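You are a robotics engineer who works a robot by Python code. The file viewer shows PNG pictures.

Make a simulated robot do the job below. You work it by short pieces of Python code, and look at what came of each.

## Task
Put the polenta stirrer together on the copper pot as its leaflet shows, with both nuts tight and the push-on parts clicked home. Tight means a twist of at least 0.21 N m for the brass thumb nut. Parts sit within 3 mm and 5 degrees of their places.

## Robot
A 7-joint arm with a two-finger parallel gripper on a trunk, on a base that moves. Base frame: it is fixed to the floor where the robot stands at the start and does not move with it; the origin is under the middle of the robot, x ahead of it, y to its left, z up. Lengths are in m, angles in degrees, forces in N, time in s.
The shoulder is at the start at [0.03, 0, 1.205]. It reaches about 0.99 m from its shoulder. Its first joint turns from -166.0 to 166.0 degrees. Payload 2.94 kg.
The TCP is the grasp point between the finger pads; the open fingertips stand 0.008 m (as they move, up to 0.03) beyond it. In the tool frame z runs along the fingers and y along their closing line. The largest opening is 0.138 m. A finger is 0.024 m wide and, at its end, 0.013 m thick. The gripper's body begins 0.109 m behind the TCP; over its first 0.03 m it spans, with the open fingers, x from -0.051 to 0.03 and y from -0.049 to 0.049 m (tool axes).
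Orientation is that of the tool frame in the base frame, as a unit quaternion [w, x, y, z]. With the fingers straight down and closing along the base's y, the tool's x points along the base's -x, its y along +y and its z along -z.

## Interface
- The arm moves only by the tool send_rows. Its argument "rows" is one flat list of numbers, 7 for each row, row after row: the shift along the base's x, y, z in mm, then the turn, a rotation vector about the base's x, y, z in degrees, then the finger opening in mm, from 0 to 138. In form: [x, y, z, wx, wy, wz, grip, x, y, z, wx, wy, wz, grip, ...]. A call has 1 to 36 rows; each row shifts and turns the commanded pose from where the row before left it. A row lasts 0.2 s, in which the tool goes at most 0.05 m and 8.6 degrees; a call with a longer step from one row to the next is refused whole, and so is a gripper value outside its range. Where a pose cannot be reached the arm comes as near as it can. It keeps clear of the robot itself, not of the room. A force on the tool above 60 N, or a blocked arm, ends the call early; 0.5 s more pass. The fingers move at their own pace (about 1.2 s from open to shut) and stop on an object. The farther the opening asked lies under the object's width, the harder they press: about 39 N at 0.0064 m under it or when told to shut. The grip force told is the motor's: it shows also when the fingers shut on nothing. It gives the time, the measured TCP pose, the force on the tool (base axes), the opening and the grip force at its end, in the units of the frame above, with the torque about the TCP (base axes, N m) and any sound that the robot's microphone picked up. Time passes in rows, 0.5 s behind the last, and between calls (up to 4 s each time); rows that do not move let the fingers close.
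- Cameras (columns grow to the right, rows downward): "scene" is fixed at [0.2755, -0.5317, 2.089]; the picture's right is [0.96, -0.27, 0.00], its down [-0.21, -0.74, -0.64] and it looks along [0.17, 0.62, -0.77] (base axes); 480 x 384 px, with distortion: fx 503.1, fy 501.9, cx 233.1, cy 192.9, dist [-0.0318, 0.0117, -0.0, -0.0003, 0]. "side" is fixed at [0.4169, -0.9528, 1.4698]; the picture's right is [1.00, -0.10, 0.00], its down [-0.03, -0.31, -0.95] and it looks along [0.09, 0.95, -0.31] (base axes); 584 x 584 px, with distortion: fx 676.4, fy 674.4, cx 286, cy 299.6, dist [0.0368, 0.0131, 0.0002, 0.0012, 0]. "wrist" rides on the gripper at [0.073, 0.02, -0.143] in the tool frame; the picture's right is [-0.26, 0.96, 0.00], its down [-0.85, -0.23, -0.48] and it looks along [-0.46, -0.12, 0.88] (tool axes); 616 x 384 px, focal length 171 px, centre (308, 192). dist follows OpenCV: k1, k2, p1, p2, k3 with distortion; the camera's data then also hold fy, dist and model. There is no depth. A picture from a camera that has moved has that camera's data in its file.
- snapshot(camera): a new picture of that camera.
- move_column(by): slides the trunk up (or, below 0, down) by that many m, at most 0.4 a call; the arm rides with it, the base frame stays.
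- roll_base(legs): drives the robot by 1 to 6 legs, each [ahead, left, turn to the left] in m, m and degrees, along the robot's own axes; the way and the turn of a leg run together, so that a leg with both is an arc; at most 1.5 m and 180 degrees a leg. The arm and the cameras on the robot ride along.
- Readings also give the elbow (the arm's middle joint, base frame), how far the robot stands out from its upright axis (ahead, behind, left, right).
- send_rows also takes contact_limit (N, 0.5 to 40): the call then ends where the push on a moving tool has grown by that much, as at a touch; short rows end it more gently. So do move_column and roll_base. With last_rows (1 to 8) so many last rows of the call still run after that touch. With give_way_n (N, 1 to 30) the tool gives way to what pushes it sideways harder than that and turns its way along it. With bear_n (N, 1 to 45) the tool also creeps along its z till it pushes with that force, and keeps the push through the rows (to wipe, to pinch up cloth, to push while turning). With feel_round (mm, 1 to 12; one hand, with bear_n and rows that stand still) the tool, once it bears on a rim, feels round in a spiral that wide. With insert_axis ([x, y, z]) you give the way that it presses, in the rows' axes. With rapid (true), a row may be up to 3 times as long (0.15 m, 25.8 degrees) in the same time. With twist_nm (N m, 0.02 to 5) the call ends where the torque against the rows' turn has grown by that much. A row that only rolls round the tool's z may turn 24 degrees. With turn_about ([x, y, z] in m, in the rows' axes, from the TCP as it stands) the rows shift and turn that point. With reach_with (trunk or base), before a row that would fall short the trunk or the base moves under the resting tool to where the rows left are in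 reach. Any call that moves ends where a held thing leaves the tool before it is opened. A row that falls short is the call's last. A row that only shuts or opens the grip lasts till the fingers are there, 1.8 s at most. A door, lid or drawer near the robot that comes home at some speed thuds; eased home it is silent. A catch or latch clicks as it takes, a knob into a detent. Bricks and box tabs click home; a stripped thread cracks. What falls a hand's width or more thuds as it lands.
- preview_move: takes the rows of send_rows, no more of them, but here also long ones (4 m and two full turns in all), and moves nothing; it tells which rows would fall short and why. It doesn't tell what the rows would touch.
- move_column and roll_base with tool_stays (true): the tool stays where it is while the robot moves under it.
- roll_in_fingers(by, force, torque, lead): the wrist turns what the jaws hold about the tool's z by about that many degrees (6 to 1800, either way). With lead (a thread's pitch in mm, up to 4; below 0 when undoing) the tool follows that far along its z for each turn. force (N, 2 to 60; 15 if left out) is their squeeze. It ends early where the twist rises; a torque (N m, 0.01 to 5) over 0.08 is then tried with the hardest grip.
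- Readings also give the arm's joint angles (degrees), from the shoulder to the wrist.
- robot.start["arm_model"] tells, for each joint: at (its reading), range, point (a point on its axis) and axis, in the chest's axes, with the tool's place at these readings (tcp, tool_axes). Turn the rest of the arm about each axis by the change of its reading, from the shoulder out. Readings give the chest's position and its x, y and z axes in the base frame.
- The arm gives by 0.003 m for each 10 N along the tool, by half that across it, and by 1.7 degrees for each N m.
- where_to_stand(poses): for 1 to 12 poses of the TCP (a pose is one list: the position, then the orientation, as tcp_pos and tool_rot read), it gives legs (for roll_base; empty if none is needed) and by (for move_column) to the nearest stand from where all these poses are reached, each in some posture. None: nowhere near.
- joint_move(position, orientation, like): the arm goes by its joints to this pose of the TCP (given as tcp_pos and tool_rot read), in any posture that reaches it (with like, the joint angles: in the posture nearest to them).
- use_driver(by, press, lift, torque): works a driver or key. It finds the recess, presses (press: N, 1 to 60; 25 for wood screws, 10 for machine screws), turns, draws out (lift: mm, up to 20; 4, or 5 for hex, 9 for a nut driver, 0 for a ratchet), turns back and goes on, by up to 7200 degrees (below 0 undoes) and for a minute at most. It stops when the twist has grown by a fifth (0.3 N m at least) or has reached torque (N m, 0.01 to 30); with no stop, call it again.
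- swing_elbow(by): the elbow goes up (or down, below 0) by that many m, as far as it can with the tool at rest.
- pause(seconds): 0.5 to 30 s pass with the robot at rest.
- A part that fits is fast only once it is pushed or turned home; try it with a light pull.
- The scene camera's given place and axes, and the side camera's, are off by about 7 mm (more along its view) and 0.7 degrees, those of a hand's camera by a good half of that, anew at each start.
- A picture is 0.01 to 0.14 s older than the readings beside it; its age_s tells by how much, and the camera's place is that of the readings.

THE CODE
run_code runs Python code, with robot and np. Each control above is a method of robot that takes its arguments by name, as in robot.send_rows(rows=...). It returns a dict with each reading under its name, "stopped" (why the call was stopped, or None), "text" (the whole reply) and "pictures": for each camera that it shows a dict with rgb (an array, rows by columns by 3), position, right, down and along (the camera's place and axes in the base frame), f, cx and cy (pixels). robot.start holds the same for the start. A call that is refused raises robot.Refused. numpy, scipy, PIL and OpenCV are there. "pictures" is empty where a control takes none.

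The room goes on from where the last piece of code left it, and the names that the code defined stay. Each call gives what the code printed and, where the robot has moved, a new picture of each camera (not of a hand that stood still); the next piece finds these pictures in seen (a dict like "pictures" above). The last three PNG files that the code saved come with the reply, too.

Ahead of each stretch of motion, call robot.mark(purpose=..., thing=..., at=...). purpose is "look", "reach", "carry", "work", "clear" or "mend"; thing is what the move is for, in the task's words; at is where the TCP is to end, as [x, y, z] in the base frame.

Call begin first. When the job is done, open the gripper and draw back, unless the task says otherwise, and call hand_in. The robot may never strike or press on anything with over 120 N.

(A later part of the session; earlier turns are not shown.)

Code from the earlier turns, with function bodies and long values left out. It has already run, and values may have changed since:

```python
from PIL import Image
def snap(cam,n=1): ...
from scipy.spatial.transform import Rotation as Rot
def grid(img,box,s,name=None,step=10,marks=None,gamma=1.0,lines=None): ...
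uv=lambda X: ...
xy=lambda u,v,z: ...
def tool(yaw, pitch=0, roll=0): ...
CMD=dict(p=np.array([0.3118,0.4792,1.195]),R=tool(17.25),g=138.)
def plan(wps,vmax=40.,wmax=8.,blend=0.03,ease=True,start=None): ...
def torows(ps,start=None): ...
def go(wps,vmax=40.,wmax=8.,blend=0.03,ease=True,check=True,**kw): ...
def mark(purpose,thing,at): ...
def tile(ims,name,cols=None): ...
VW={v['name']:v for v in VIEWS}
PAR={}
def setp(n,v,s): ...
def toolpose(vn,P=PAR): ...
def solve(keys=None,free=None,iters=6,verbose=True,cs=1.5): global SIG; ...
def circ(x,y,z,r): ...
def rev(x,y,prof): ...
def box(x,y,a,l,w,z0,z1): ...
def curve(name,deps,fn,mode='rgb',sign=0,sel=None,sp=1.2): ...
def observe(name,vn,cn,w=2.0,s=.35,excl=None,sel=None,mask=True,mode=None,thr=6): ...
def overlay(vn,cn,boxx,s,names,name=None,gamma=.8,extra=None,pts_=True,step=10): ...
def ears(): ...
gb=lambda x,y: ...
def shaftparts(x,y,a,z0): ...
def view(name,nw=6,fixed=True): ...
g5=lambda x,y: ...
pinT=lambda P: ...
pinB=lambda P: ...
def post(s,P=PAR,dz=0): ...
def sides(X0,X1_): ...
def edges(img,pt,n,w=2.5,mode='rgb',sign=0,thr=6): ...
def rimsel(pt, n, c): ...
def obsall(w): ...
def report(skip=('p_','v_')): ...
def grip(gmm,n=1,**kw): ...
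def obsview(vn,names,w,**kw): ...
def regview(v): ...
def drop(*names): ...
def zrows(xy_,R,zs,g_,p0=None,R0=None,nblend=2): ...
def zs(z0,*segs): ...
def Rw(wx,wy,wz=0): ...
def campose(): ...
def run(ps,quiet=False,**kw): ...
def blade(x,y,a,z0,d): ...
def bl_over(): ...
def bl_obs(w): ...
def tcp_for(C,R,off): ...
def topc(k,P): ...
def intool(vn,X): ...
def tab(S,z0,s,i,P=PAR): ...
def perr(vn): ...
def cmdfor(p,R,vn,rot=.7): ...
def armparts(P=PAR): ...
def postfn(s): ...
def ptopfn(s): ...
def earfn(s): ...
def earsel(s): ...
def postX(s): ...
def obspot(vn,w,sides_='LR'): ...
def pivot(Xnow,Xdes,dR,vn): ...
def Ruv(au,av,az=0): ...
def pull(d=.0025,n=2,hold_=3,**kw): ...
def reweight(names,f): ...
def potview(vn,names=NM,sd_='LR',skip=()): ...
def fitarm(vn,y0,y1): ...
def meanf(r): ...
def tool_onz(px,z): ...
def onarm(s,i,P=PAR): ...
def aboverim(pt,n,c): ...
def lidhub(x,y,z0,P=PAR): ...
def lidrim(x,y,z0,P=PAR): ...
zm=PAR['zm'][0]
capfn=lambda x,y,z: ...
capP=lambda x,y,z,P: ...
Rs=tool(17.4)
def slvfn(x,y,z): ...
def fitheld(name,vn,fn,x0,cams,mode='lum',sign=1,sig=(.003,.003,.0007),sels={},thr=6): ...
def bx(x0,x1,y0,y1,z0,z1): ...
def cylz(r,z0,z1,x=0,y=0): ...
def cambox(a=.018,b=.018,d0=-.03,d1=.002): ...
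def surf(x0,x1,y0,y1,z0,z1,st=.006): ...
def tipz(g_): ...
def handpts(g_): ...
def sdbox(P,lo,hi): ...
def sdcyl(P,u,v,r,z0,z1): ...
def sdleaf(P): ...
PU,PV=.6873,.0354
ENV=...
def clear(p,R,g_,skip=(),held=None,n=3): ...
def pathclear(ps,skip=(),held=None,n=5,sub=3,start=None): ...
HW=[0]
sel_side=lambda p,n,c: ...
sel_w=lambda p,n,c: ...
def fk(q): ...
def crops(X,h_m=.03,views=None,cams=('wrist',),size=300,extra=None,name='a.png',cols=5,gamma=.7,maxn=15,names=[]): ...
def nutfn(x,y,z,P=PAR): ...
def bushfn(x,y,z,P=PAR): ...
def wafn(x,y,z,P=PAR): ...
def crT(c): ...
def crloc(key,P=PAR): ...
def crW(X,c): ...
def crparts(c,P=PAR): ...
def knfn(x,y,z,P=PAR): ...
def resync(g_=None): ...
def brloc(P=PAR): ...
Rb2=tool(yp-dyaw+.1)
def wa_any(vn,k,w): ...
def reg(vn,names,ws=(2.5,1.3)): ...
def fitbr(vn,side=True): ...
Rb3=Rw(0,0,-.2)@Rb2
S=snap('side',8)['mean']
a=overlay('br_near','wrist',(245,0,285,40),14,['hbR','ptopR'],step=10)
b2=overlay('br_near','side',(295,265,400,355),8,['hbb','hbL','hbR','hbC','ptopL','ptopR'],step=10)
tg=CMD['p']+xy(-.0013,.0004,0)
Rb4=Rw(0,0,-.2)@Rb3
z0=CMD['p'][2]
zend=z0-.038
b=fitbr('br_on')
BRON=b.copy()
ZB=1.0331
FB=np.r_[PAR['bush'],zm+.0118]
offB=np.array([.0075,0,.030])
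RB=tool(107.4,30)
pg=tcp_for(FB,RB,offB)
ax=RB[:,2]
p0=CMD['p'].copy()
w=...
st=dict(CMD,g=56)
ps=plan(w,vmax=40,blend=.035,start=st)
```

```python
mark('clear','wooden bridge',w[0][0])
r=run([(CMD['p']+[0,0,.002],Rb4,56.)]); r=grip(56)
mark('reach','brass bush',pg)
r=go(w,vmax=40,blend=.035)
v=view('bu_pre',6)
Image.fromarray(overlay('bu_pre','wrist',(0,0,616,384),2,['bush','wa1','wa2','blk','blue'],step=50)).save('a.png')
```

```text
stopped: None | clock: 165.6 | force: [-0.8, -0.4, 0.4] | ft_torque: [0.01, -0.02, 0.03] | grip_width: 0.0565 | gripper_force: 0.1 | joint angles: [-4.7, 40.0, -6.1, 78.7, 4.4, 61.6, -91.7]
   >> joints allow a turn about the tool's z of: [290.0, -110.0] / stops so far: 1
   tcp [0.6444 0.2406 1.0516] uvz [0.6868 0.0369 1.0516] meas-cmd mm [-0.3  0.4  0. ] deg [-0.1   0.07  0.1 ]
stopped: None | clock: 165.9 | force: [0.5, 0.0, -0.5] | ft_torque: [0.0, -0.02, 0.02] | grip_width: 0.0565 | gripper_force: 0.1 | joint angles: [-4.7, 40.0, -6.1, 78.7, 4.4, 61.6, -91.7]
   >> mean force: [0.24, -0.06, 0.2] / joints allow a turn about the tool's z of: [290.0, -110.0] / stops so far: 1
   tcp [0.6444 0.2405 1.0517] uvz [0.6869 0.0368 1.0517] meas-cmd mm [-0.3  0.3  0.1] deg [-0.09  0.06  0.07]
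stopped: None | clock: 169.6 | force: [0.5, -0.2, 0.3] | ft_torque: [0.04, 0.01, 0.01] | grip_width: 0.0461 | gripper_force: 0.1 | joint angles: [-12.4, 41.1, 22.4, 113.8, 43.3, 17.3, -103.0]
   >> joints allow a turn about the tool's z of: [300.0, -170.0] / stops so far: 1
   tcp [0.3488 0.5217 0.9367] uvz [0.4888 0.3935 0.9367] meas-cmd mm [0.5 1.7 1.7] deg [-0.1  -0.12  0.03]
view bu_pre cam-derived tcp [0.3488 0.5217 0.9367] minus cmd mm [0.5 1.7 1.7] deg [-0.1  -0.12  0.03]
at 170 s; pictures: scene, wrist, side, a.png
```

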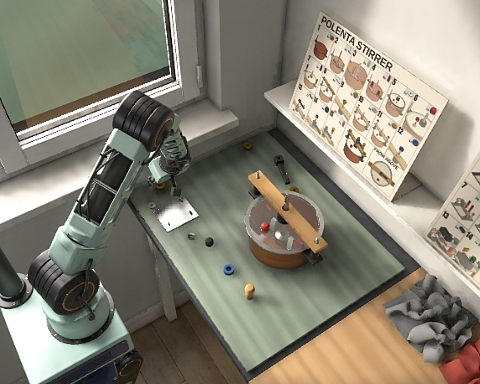

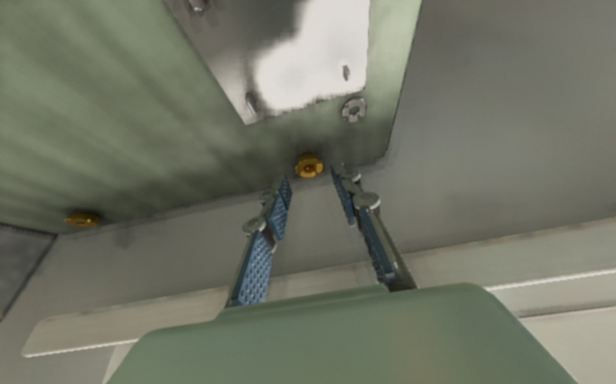

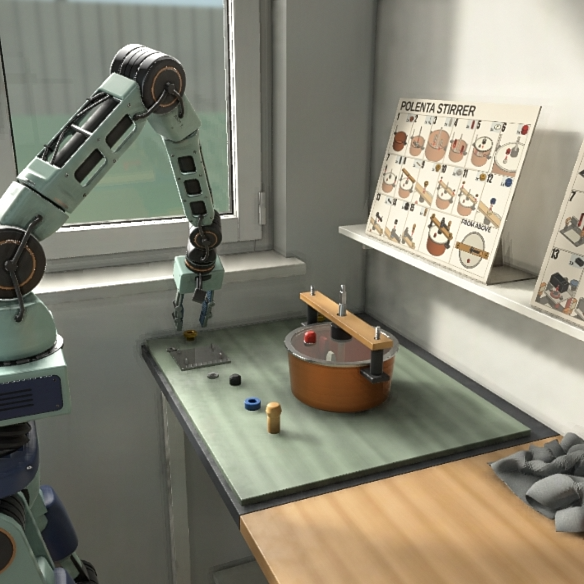

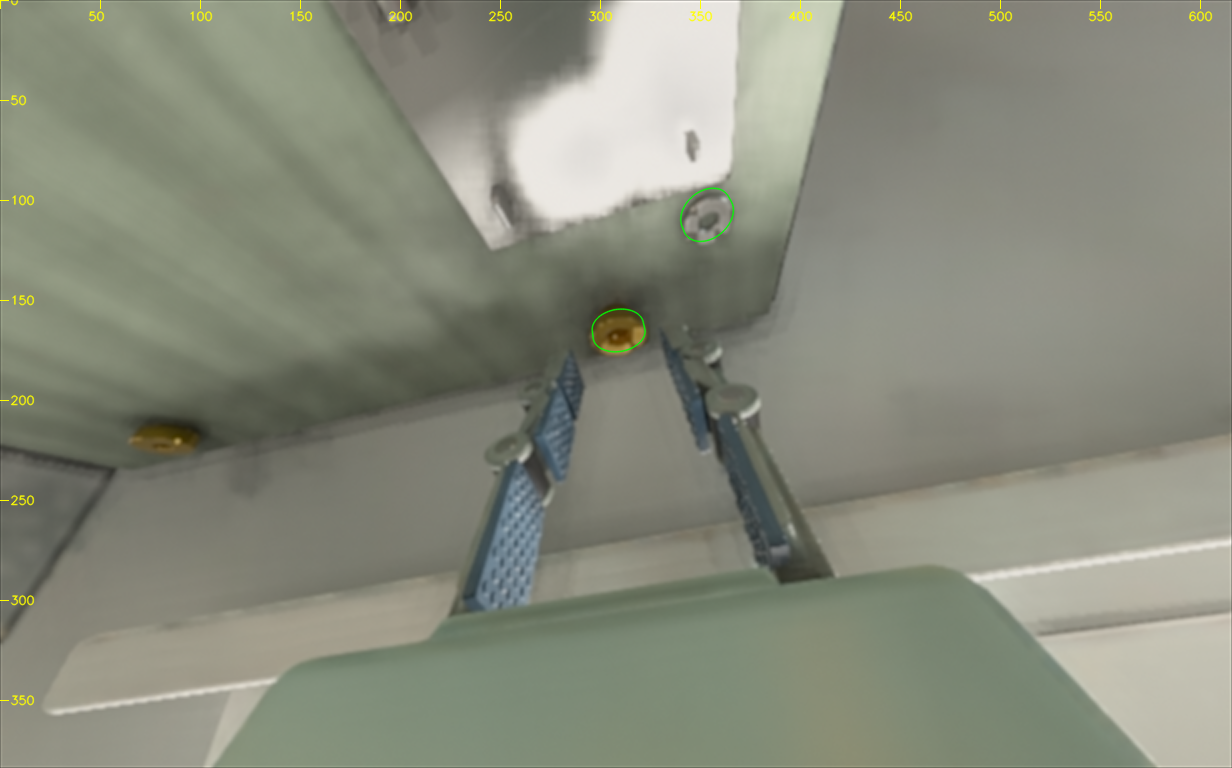

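```python
pt,Rt=reg('bu_pre',['bush','wa2','nut1'])
print(intool('bu_pre',FB),offB)
a=overlay('bu_pre','wrist',(285,85,375,185),8,['bush','wa2'],step=10,gamma=.6)
b=overlay('bu_pre','side',(160,290,230,360),11,['bush'],extra=[pt+handpts(46)['tips'][:len(handpts(46)['tips'])//2]@Rt.T,pt+handpts(46)['tips'][len(handpts(46)['tips'])//2:]@Rt.T],step=10,gamma=.6)
tile([a,b],'a.png')
```

```text
reg bu_pre [-0.7 -0.2  1.3  0.2 -1.  -0.8] tcp [0.4885 0.3925 0.9358] -cmd [0.5 0.6 0.8] yaw 107.55
[0.0081 0.0007 0.0555] [0.0075 0.     0.03  ]
at 170 s; pictures: a.png
```

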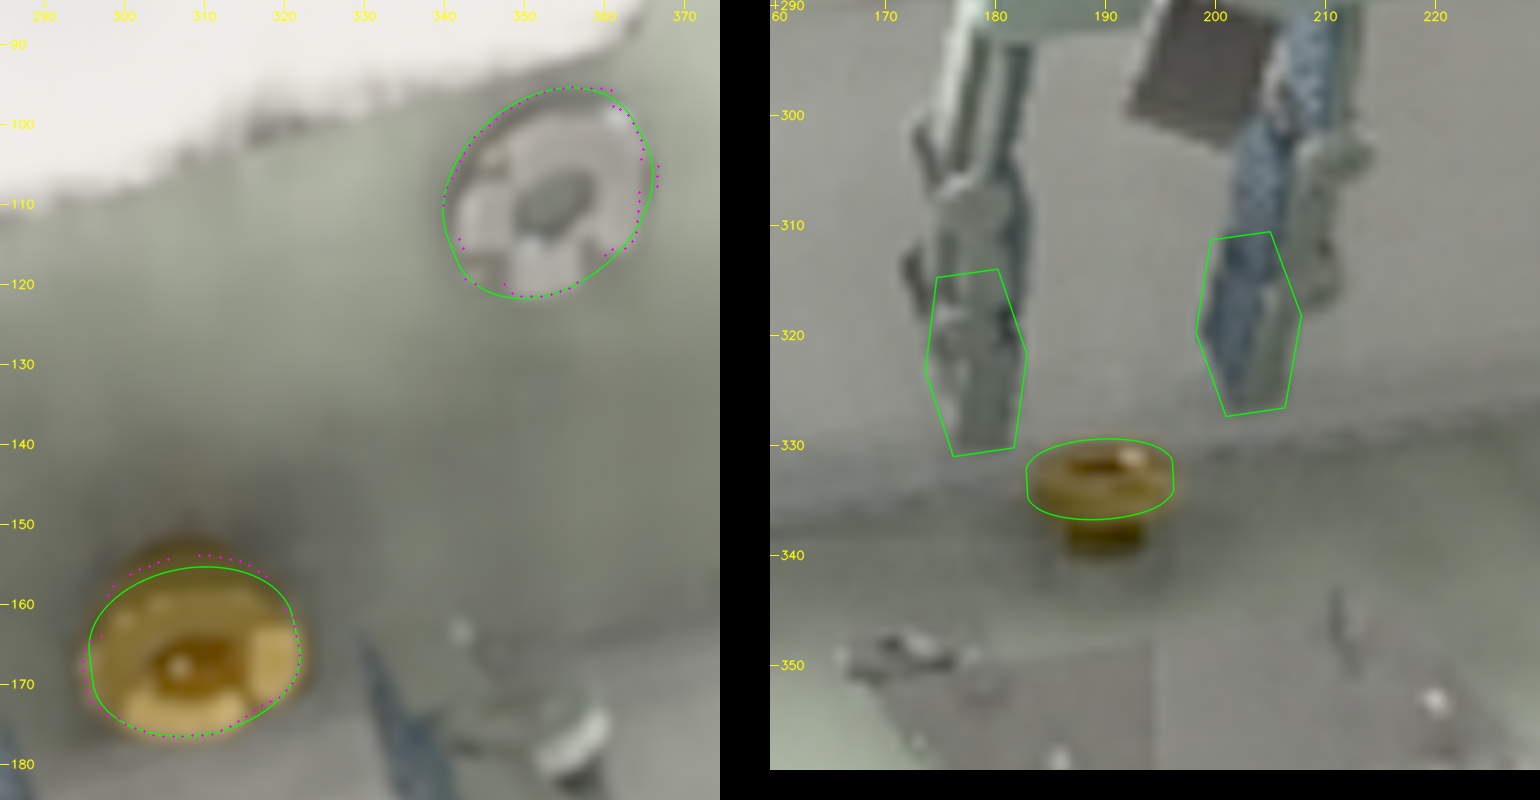

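```python
d=Rt@(intool('bu_pre',FB)-offB)
r=go([(CMD['p']+d,RB,46)],vmax=10)
pp,_=campose(); print('bush in tool about',(FB-(pp+pt-VW['bu_pre']['p0']))@Rt)
r=grip(0)
v=view('bu_grip',6)
pt,Rt=reg('bu_grip',['wa2','nut1'])
print(intool('bu_grip',FB))
a=overlay('bu_grip','wrist',(285,95,375,195),8,['bush','wa2'],step=10,gamma=.6)
b=overlay('bu_grip','side',(160,290,230,360),11,['bush'],step=10,gamma=.6)
tile([a,b],'a.png')
```

```text
stopped: None | clock: 170.9 | force: [0.5, -0.6, -0.6] | ft_torque: [-0.02, -0.01, 0.03] | grip_width: 0.0461 | gripper_force: 0.0 | joint angles: [-12.8, 45.2, 23.7, 112.3, 43.4, 14.1, -103.8]
   >> joints allow a turn about the tool's z of: [300.0, -170.0] / stops so far: 1
   tcp [0.3435 0.5318 0.9131] uvz [0.4869 0.4047 0.9131] meas-cmd mm [-0.4  0.4  0.5] deg [-0.01 -0.07  0.01]
bush in tool about [ 0.0061 -0.0013  0.0294]
stopped: None | clock: 171.6 | force: [0.0, 0.4, 1.2] | ft_torque: [0.0, 0.02, -0.01] | grip_width: 0.0313 | gripper_force: 38.9 | joint angles: [-12.7, 45.2, 23.7, 112.3, 43.4, 14.1, -103.8]
   >> mean force: [-0.11, 0.36, -0.15] / joints allow a turn about the tool's z of: [300.0, -170.0] / stops so far: 1
   tcp [0.3438 0.5317 0.9132] uvz [0.4871 0.4046 0.9132] meas-cmd mm [-0.2  0.3  0.6] deg [ 0.   -0.08 -0.02]
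view bu_grip cam-derived tcp [0.3438 0.5317 0.9132] minus cmd mm [-0.2  0.3  0.6] deg [ 0.   -0.08 -0.02]
reg bu_grip [-0.8 -0.3  0.3  1.  -0.5 -1.1] tcp [0.4878 0.4037 0.912 ] -cmd [ 0.8 -0.3 -0.6] yaw 107.45
[0.0061 0.     0.0292]
at 172 s; pictures: scene, wrist, side, a.png
```

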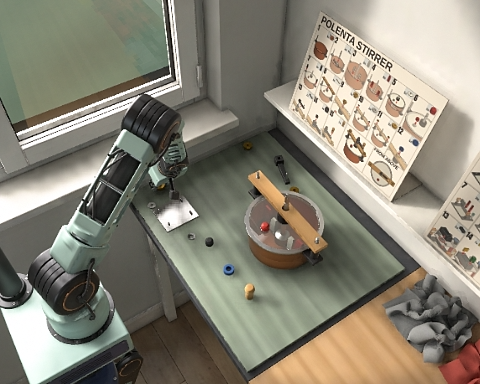

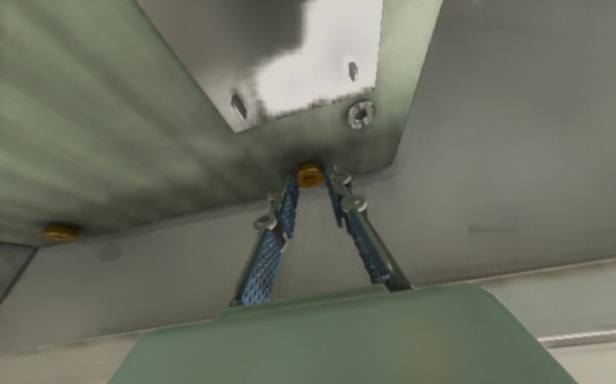

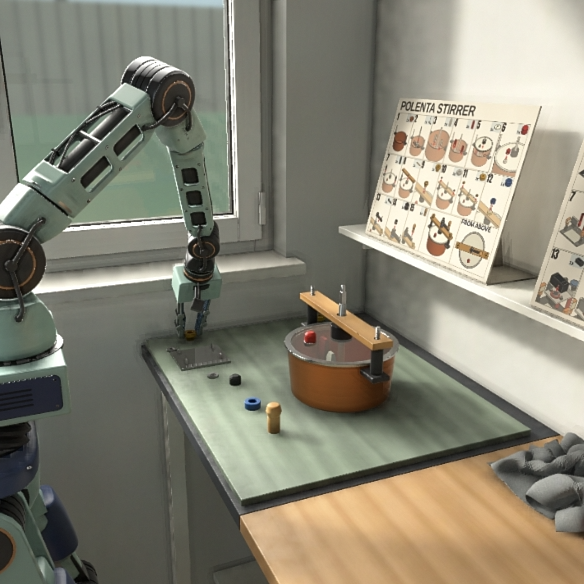

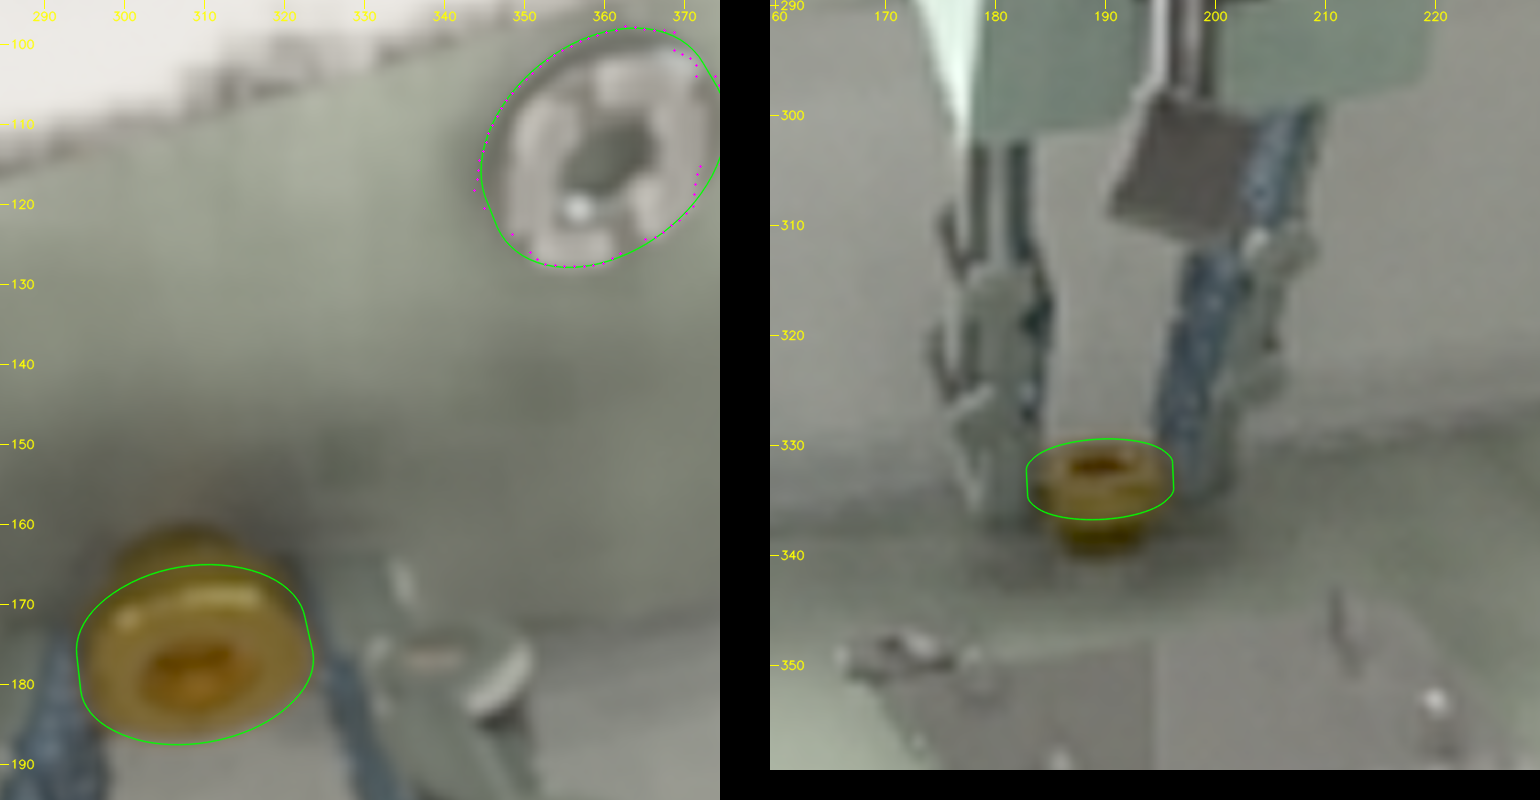

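```python
offB=intool('bu_grip',FB); offB[1]=0
heldB=(rev(*PAR['bush'],[(.0097,zm+.0003),(.0097,zm+.006),(.0157,zm+.012),(.0157,zm+.0195)])[::3]-pt)@Rt
RB2=tool(17.4,30); tgt=tcp_for(np.r_[PAR['pot']+[.0003,.0003],1.109],RB2,offB); p0=CMD['p'].copy()
w=[(p0-ax*.11,RB,0),(xy(.555,.23,1.12),tool(75,30),0),(tgt+xy(-.022,.03,.016),tool(25,30),0),(tgt,RB2,0)]
HW[0]=31; ps=plan(w,vmax=36,blend=.035); print(len(ps),pathclear(ps,held=heldB,n=6,skip=[('held','mat'),('tips','mat')]))
mark('carry','brass bush',tgt-[0,0,.074])
r=go(w,vmax=36,blend=.035)
v=view('bu_over',6)
Image.fromarray(overlay('bu_over','wrist',(0,0,616,384),2,['earL','earR','blue','blk','wa1','nut2','nut1'],extra=[crW(brloc()['b'],BRON)],step=50)).save('a.png')
```

```text
17 [(6.6, 16, 'held', 'shaft'), (16.4, 16, 'tips', 'shaft'), (21.2, 0, 'black', 'sill'), (28.7, 0, 'body', 'sill'), (29.3, 0, 'knuck', 'sill'), (31.0, 0, 'knuck', 'mat')]
stopped: None | clock: 175.5 | force: [0.2, 0.0, -0.3] | ft_torque: [0.0, -0.01, -0.01] | grip_width: 0.0313 | gripper_force: 39.4 | joint angles: [-13.0, 15.7, -14.1, 109.5, 8.8, 25.1, -6.8]
   >> joints allow a turn about the tool's z of: [220.0, -220.0] / stops so far: 1
   tcp [0.6392 0.2363 1.1399] uvz [0.6806 0.0343 1.1399] meas-cmd mm [ 2.5 -0.5  2.6] deg [ 0.25 -0.22 -0.05]
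view bu_over cam-derived tcp [0.6392 0.2363 1.1399] minus cmd mm [ 2.5 -0.5  2.6] deg [ 0.25 -0.22 -0.05]
at 175 s; pictures: scene, wrist, side, a.png
```

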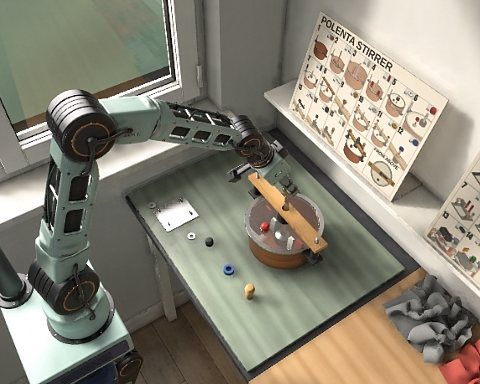

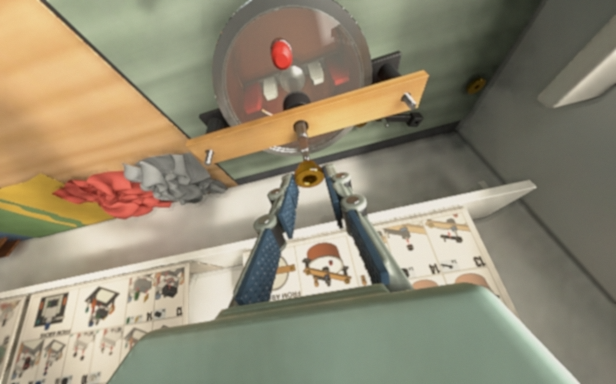

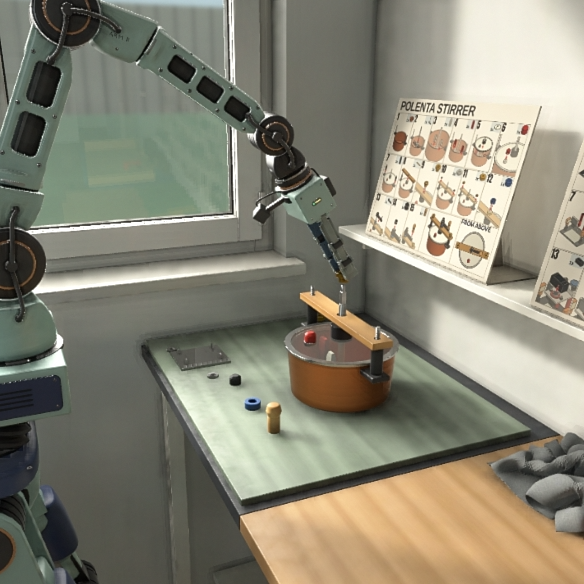

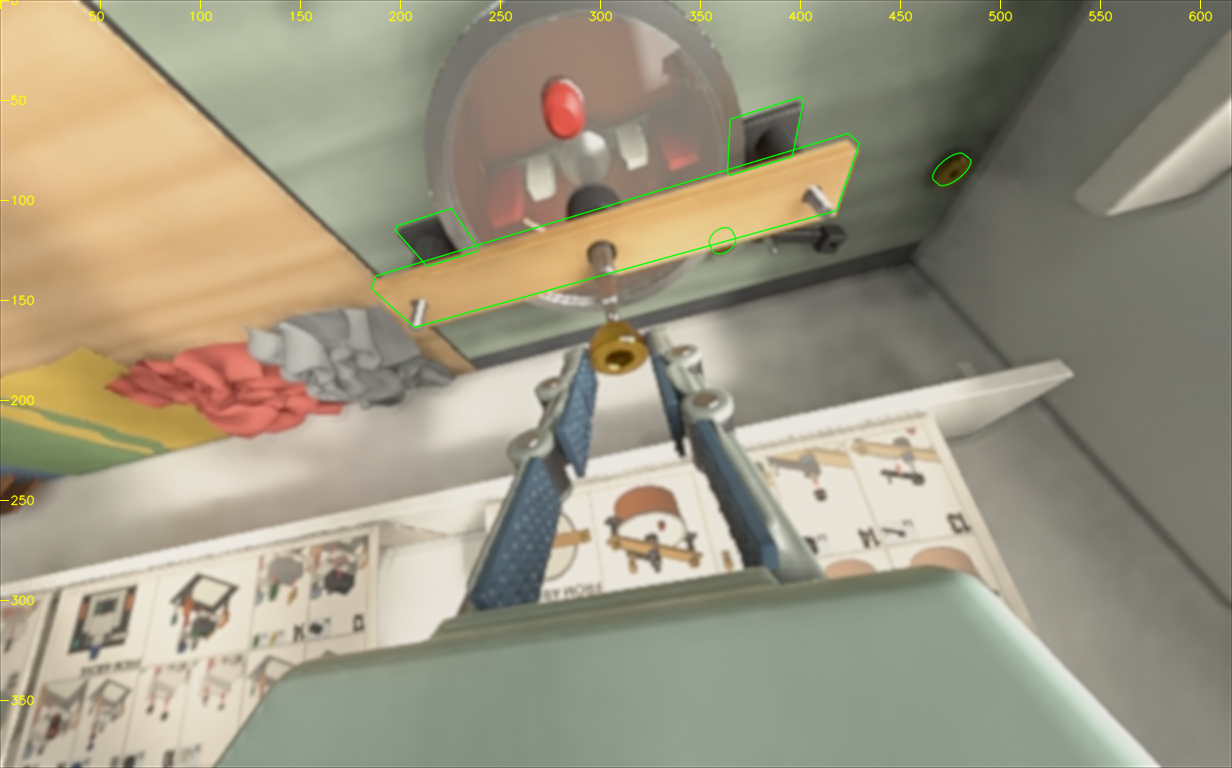

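```python
setp('brf',[*PAR['pot'],1.0205,PAR['pota'][0],0,0],[.0007,.0007,.0005,.003,.001,.003])
curve('fb',['brf'],lambda P:crW(brloc(P)['b'],P['brf']),'rgb',0,sp=1.5)
VW['bu_over']['side']['mean']=snap('side',8)['mean']
brX=lambda: crW(brloc()['b'],PAR['brf'])
for w_ in(2.5,1.3):
    observe('fb','bu_over','wrist',w_,excl=[cylz(.008,1.033,1.09,*PAR['pot']),postX(1),postX(-1)])
    observe('fb','bu_over','side',w_,mask=False,excl=[cylz(.008,1.033,1.09,*PAR['pot']),postX(1),postX(-1)])
    observe('fb','bu_grip','side',w_,mask=False,excl=[cylz(.008,1.033,1.09,*PAR['pot']),postX(1),postX(-1)])
    for s,n in((1,'L'),(-1,'R')): observe('ear'+n,'bu_over','wrist',w_,excl=[brX(),cylz(.011,.966,1.02,*post(s)[:2]),cylz(.111,.965,.975,*PAR['pot'])])
    observe('nut1','bu_over','wrist',w_,thr=2.5)
    solve(iters=4,free=['v_bu_over','brf'],verbose=False)
pt,Rt=toolpose('bu_over'); print(np.round(PAR['v_bu_over']*1e3,1),uv(PAR['brf'][:3]),np.degrees(PAR['brf'][3:]))
xb=pt+Rt@offB; print('flange bottom',uv(xb))
def bushall(xb): return [bushfn(*xb[:2],xb[2]-.0118),cylz(.0097,xb[2]-.0118,xb[2],*xb[:2]),circ(*xb[:2],xb[2]+.0072,.0073)]
sh=lambda c_:[cylz(.007,1.033,1.053,*c_),box(*c_,np.radians(108.5),.01,.01,1.053,1.077),cylz(.004,1.077,1.09,*c_)]
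a=overlay('bu_over','wrist',(280,110,335,195),11,[],extra=bushall(xb)+sh(PAR['pot'])+[circ(*PAR['brf'][:2],1.0329,.0099)],step=10,gamma=.7)
a0=grid(VW['bu_over']['wrist']['mean'],(280,110,335,195),11,None,10,gamma=.7)
b=overlay('bu_over','side',(322,260,362,322),15,[],extra=bushall(xb)+sh(PAR['pot']),step=10,gamma=.7)
tile([a,a0,b],'a.png')
```

```text
[-0.   1.7 -0.  -1.   0.1 -1.1] [0.6873 0.0357 1.0204] [107.1583   0.0305   0.0477]
flange bottom [0.689  0.0348 1.1103]
at 175 s; pictures: a.png
```

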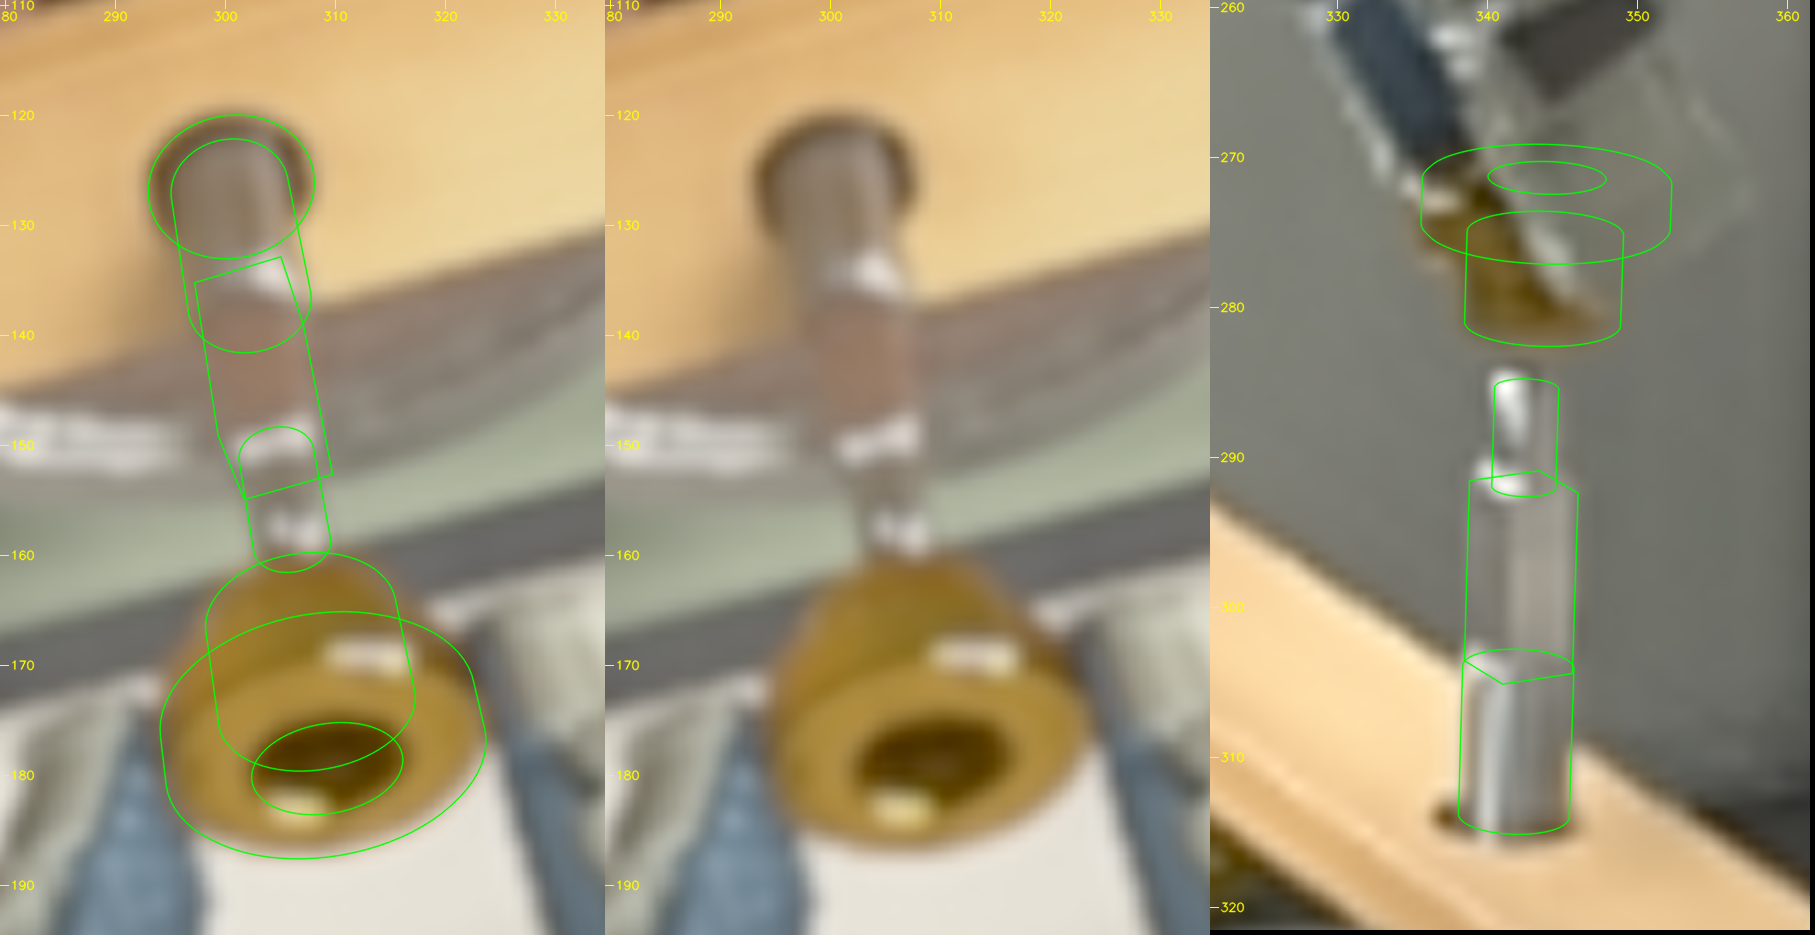

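```python
AX=np.r_[PAR['brf'][:2],0]
def regb(vn,ears_=True,extra_ex=(),others=(),verbose=True):
    ex=[cylz(.017,1.033,1.09,*AX[:2]),cylz(.016,1.033,1.055,*post(1)[:2]),cylz(.016,1.033,1.055,*post(-1)[:2])]+list(extra_ex)
    for w_ in(2.5,1.3):
        observe('fb',vn,'wrist',w_,excl=ex)
        if ears_:
            for s,n in((1,'L'),(-1,'R')): observe('ear'+n,vn,'wrist',w_,excl=[brX(),cylz(.011,.966,1.02,*post(s)[:2]),cylz(.111,.965,.975,*PAR['pot'])]+ex)
        for k in others: observe(k,vn,'wrist',w_,thr=3,s=.6)
        solve(iters=4,free=['v_'+vn],verbose=False)
    pt,Rt=toolpose(vn)
    if verbose: print('regb',vn,np.round(PAR['v_'+vn]*1e3,1),'tcp',uv(pt),'-cmd',np.round((pt-VW[vn]['cmd']['p'])*1e3,1),'rot',np.round(np.degrees(Rot.from_matrix(Rt@VW[vn]['cmd']['R'].T).as_rotvec()),2))
    return pt,Rt
offB=intool('bu_over',xy(.6886,.0349,1.1105)); print(offB)
tg=CMD['p']+(AX-xy(.6886,.0349,0)); z0=CMD['p'][2]
r=run(zrows(tg,RB2,zs(z0,(z0-.016,.004)),0),contact_limit=5)
v=view('bu_pin',4,fixed=False); pt,Rt=regb('bu_pin'); xb=pt+Rt@offB; e=(AX-xb)*[1,1,0]; print('flange bottom',uv(xb),'err',np.round(e*1e3,1))
if not r['stopped'] and np.linalg.norm(e)<.003:
    z0=CMD['p'][2]; zend=z0-(xb[2]-1.0329)
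    r=run(zrows(CMD['p']+e,RB2,zs(z0,(z0-.008,.002),(zend+.016,.004),(zend+.001,.0017)),0),contact_limit=6); print(zend,CMD['p'][2])
```

```text
[0.0063 0.0001 0.0289]
stopped: None | clock: 176.9 | force: [0.3, -0.4, 0.1] | ft_torque: [-0.01, 0.02, 0.01] | grip_width: 0.0313 | gripper_force: 38.6 | joint angles: [-12.4, 16.9, -13.3, 111.0, 9.7, 22.6, -7.6]
   >> joints allow a turn about the tool's z of: [220.0, -230.0] / stops so far: 1
   tcp [0.6363 0.2367 1.1215] uvz [0.678  0.0356 1.1215] meas-cmd mm [ 1.2 -0.5  0.1] deg [ 0.19 -0.27 -0.02]
view bu_pin cam-derived tcp [0.6363 0.2367 1.1215] minus cmd mm [ 1.2 -0.5  0.1] deg [ 0.19 -0.27 -0.02]
regb bu_pin [ 0.6  0.8  0.1 -0.4  0.3  0.3] tcp [0.6776 0.0361 1.1217] -cmd [ 0.7 -0.1  0.4] rot [ 0.22 -0.22 -0.01]
flange bottom [0.6868 0.0362 1.0936] err [ 0.7 -0.4 -0. ]
stopped: stopped in row 23: the force on the tool changed by as much as was asked; the commanded pose now lies on the row's line, as far along as the tool got | clock: 182.4 | force: [-0.5, 0.6, -0.1] | ft_torque: [-0.03, -0.02, -0.01] | grip_width: 0.0313 | gripper_force: 38.9 | joint angles: [-8.7, 22.3, -9.2, 114.0, 13.0, 14.0, -11.0]
   >> joints allow a turn about the tool's z of: [230.0, -230.0] / stops so far: 1 / stopped in row 23: the force on the tool changed by as much as was asked; the commanded pose now lies on the row's line, as far along as the tool got
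   tcp [0.6361 0.2365 1.0639] uvz [0.6777 0.0355 1.0639] meas-cmd mm [ 0.3 -0.3  0. ] deg [ 0.1  -0.14  0.09]
1.0606277449164188 1.0639250846236674
at 182 s; pictures: scene, wrist, side
```

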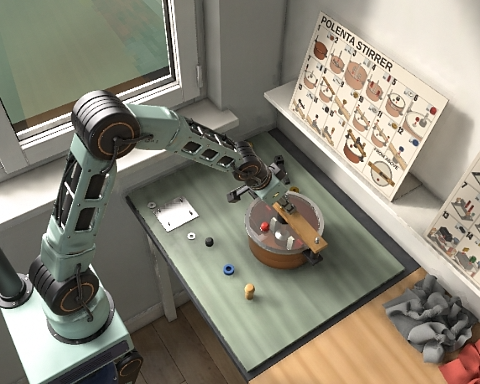

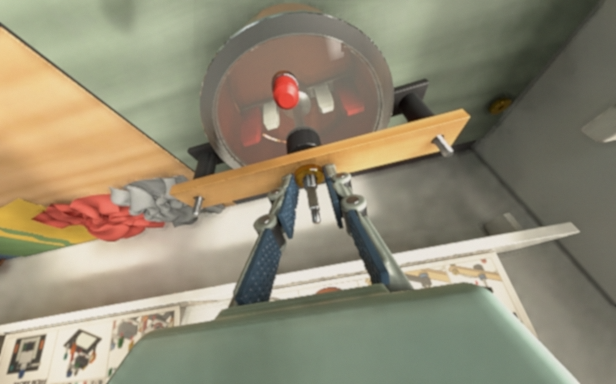

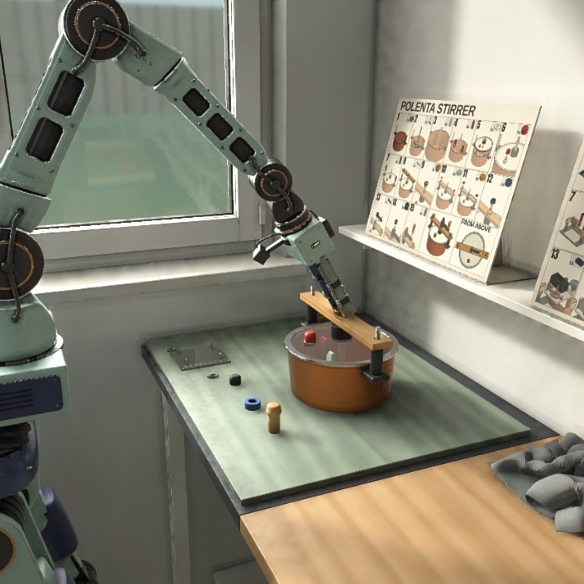

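```python
v=view('bu_in',6); VW['bu_in']['side']['mean']=snap('side',6)['mean']
mark('clear','brass bush',CMD['p']+[0,0,.001])
r=run([(CMD['p']+[0,0,.001],RB2,44.)]*3)
v=view('bu_rel',6); VW['bu_rel']['side']['mean']=snap('side',6)['mean']
ims=[]
for vn in('bu_in','bu_rel'):
    regb(vn)
    ims.append(overlay(vn,'wrist',(285,150,335,200),12,[],extra=bushall(np.r_[AX[:2],1.0329])[::2],step=10,gamma=.7))
    ims.append(overlay(vn,'side',(322,290,362,330),15,[],extra=bushall(np.r_[AX[:2],1.0329])[:1],step=10,gamma=.7))
tile(ims,'a.png',2)
```

```text
view bu_in cam-derived tcp [0.6361 0.2365 1.0639] minus cmd mm [ 0.3 -0.3  0. ] deg [ 0.1  -0.14  0.09]
stopped: None | clock: 183.3 | force: [0.2, -0.5, -0.2] | ft_torque: [-0.02, 0.01, -0.01] | grip_width: 0.0447 | gripper_force: 0.0 | joint angles: [-8.8, 22.3, -9.3, 114.0, 13.0, 14.0, -10.9]
   >> mean force: [-0.11, 0.28, -0.1] / joints allow a turn about the tool's z of: [230.0, -230.0] / stops so far: 1
   tcp [0.636  0.2367 1.0641] uvz [0.6777 0.0357 1.0641] meas-cmd mm [ 0.2 -0.1 -0.8] deg [ 0.1  -0.14  0.09]
view bu_rel cam-derived tcp [0.636  0.2367 1.0641] minus cmd mm [ 0.2 -0.1 -0.8] deg [ 0.1  -0.14  0.09]
regb bu_in [ 0.7 -1.  -1.5  0.8  0.6 -0.1] tcp [0.6788 0.0356 1.064 ] -cmd [1.3 0.2 0.1] rot [ 0.14 -0.2   0.01]
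regb bu_rel [ 0.8 -1.  -1.5  0.8  0.6 -0.1] tcp [0.6787 0.0358 1.0642] -cmd [ 1.1  0.4 -0.8] rot [ 0.14 -0.19  0.01]
at 183 s; pictures: scene, wrist, side, a.png
```

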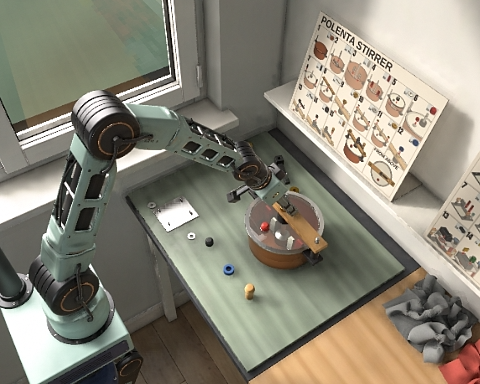

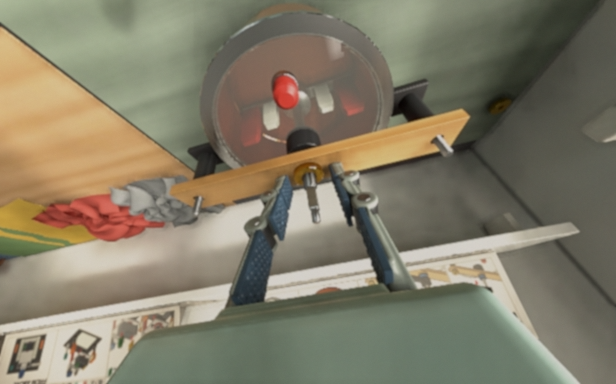

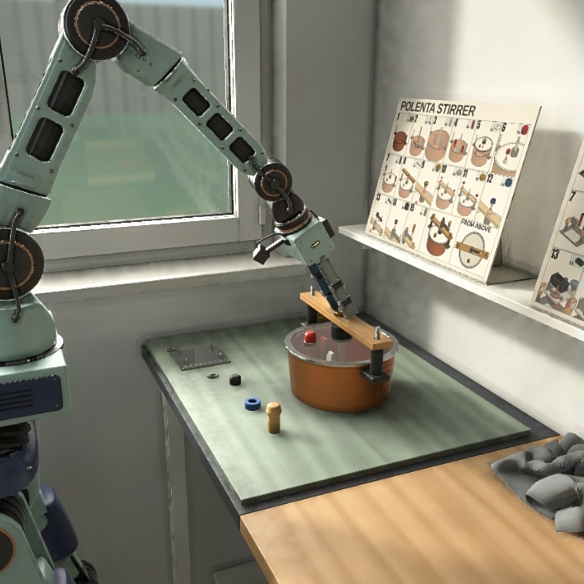

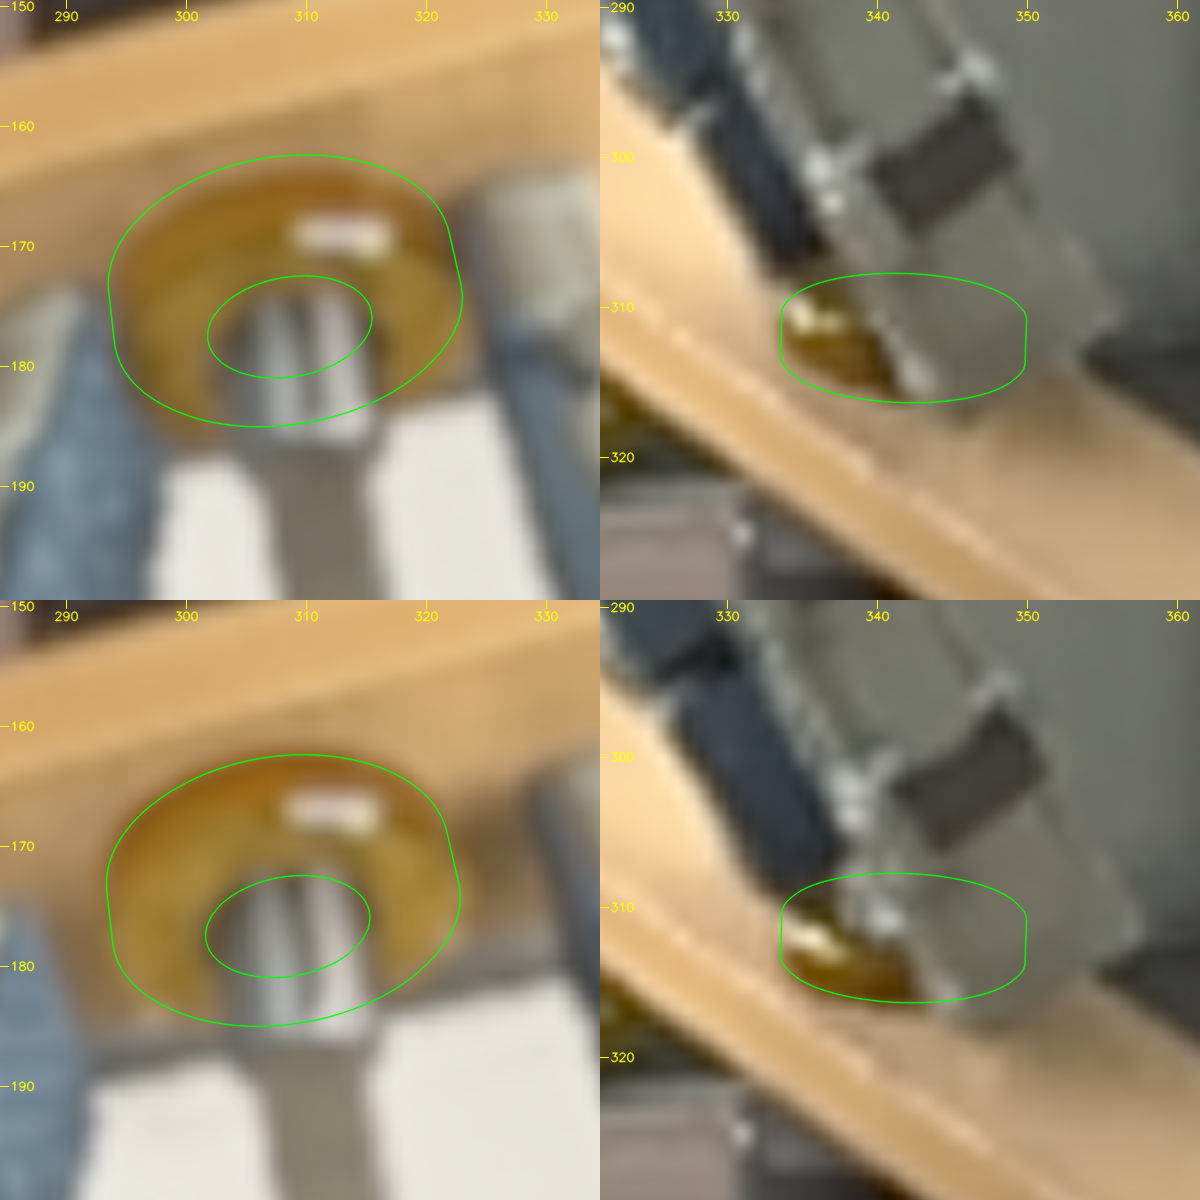

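```python
ENV['bush']=lambda P:sdcyl(P,PU,PV,.016,1.03,1.041)
p0=CMD['p'].copy(); ax=RB2[:,2]; W1=np.r_[PAR['wa1'],zm]
pg=W1+[0,0,.030]
w=[(p0-ax*.03+xy(-.02,0,0),RB2,44),(xy(.53,.15,1.05),tool(17.4,10),38),(pg+[0,0,.06],Rs,36),(pg+[0,0,.012],Rs,36)]
HW[0]=0; ps=plan(w,vmax=38,blend=.035); print(len(ps),pathclear(ps,n=6))
mark('reach','first washer',pg)
r=go(w,vmax=38,blend=.035)
v=view('wa1_pre',6)
pt,Rt=reg('wa1_pre',['wa1','blk','blue','wa2'])
print(intool('wa1_pre',W1))
Image.fromarray(overlay('wa1_pre','wrist',(160,60,520,260),4,['wa1','blk','blue','wa2'],step=50)).save('a.png')
```

```text
12 [(2.7, 0, 'tips', 'bridge'), (5.6, 0, 'tips', 'bush'), (12.0, 11, 'tips', 'mat'), (12.4, 11, 'knuck', 'stand'), (12.8, 1, 'tips', 'shaft'), (13.6, 0, 'knuck', 'shaft')]
stopped: None | clock: 186.2 | force: [0.2, -0.3, 0.3] | ft_torque: [0.0, -0.01, 0.01] | grip_width: 0.0367 | gripper_force: 0.0 | joint angles: [-31.0, 33.3, -7.8, 122.1, 10.5, 25.2, 14.8]
   >> joints allow a turn about the tool's z of: [200.0, -250.0] / stops so far: 1
   tcp [0.396  0.3269 0.9148] uvz [0.4757 0.1935 0.9148] meas-cmd mm [ 0.7 -1.4  1. ] deg [ 0.19  0.15 -0.09]
view wa1_pre cam-derived tcp [0.396  0.3269 0.9148] minus cmd mm [ 0.7 -1.4  1. ] deg [ 0.19  0.15 -0.09]
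reg wa1_pre [-0.4 -0.1 -0.6 -0.2  0.7 -1.3] tcp [0.4757 0.1942 0.9135] -cmd [ 0.5 -0.8 -0.3] yaw 17.28
[0.0002 0.0007 0.0417]
at 186 s; pictures: scene, wrist, side, a.png
```

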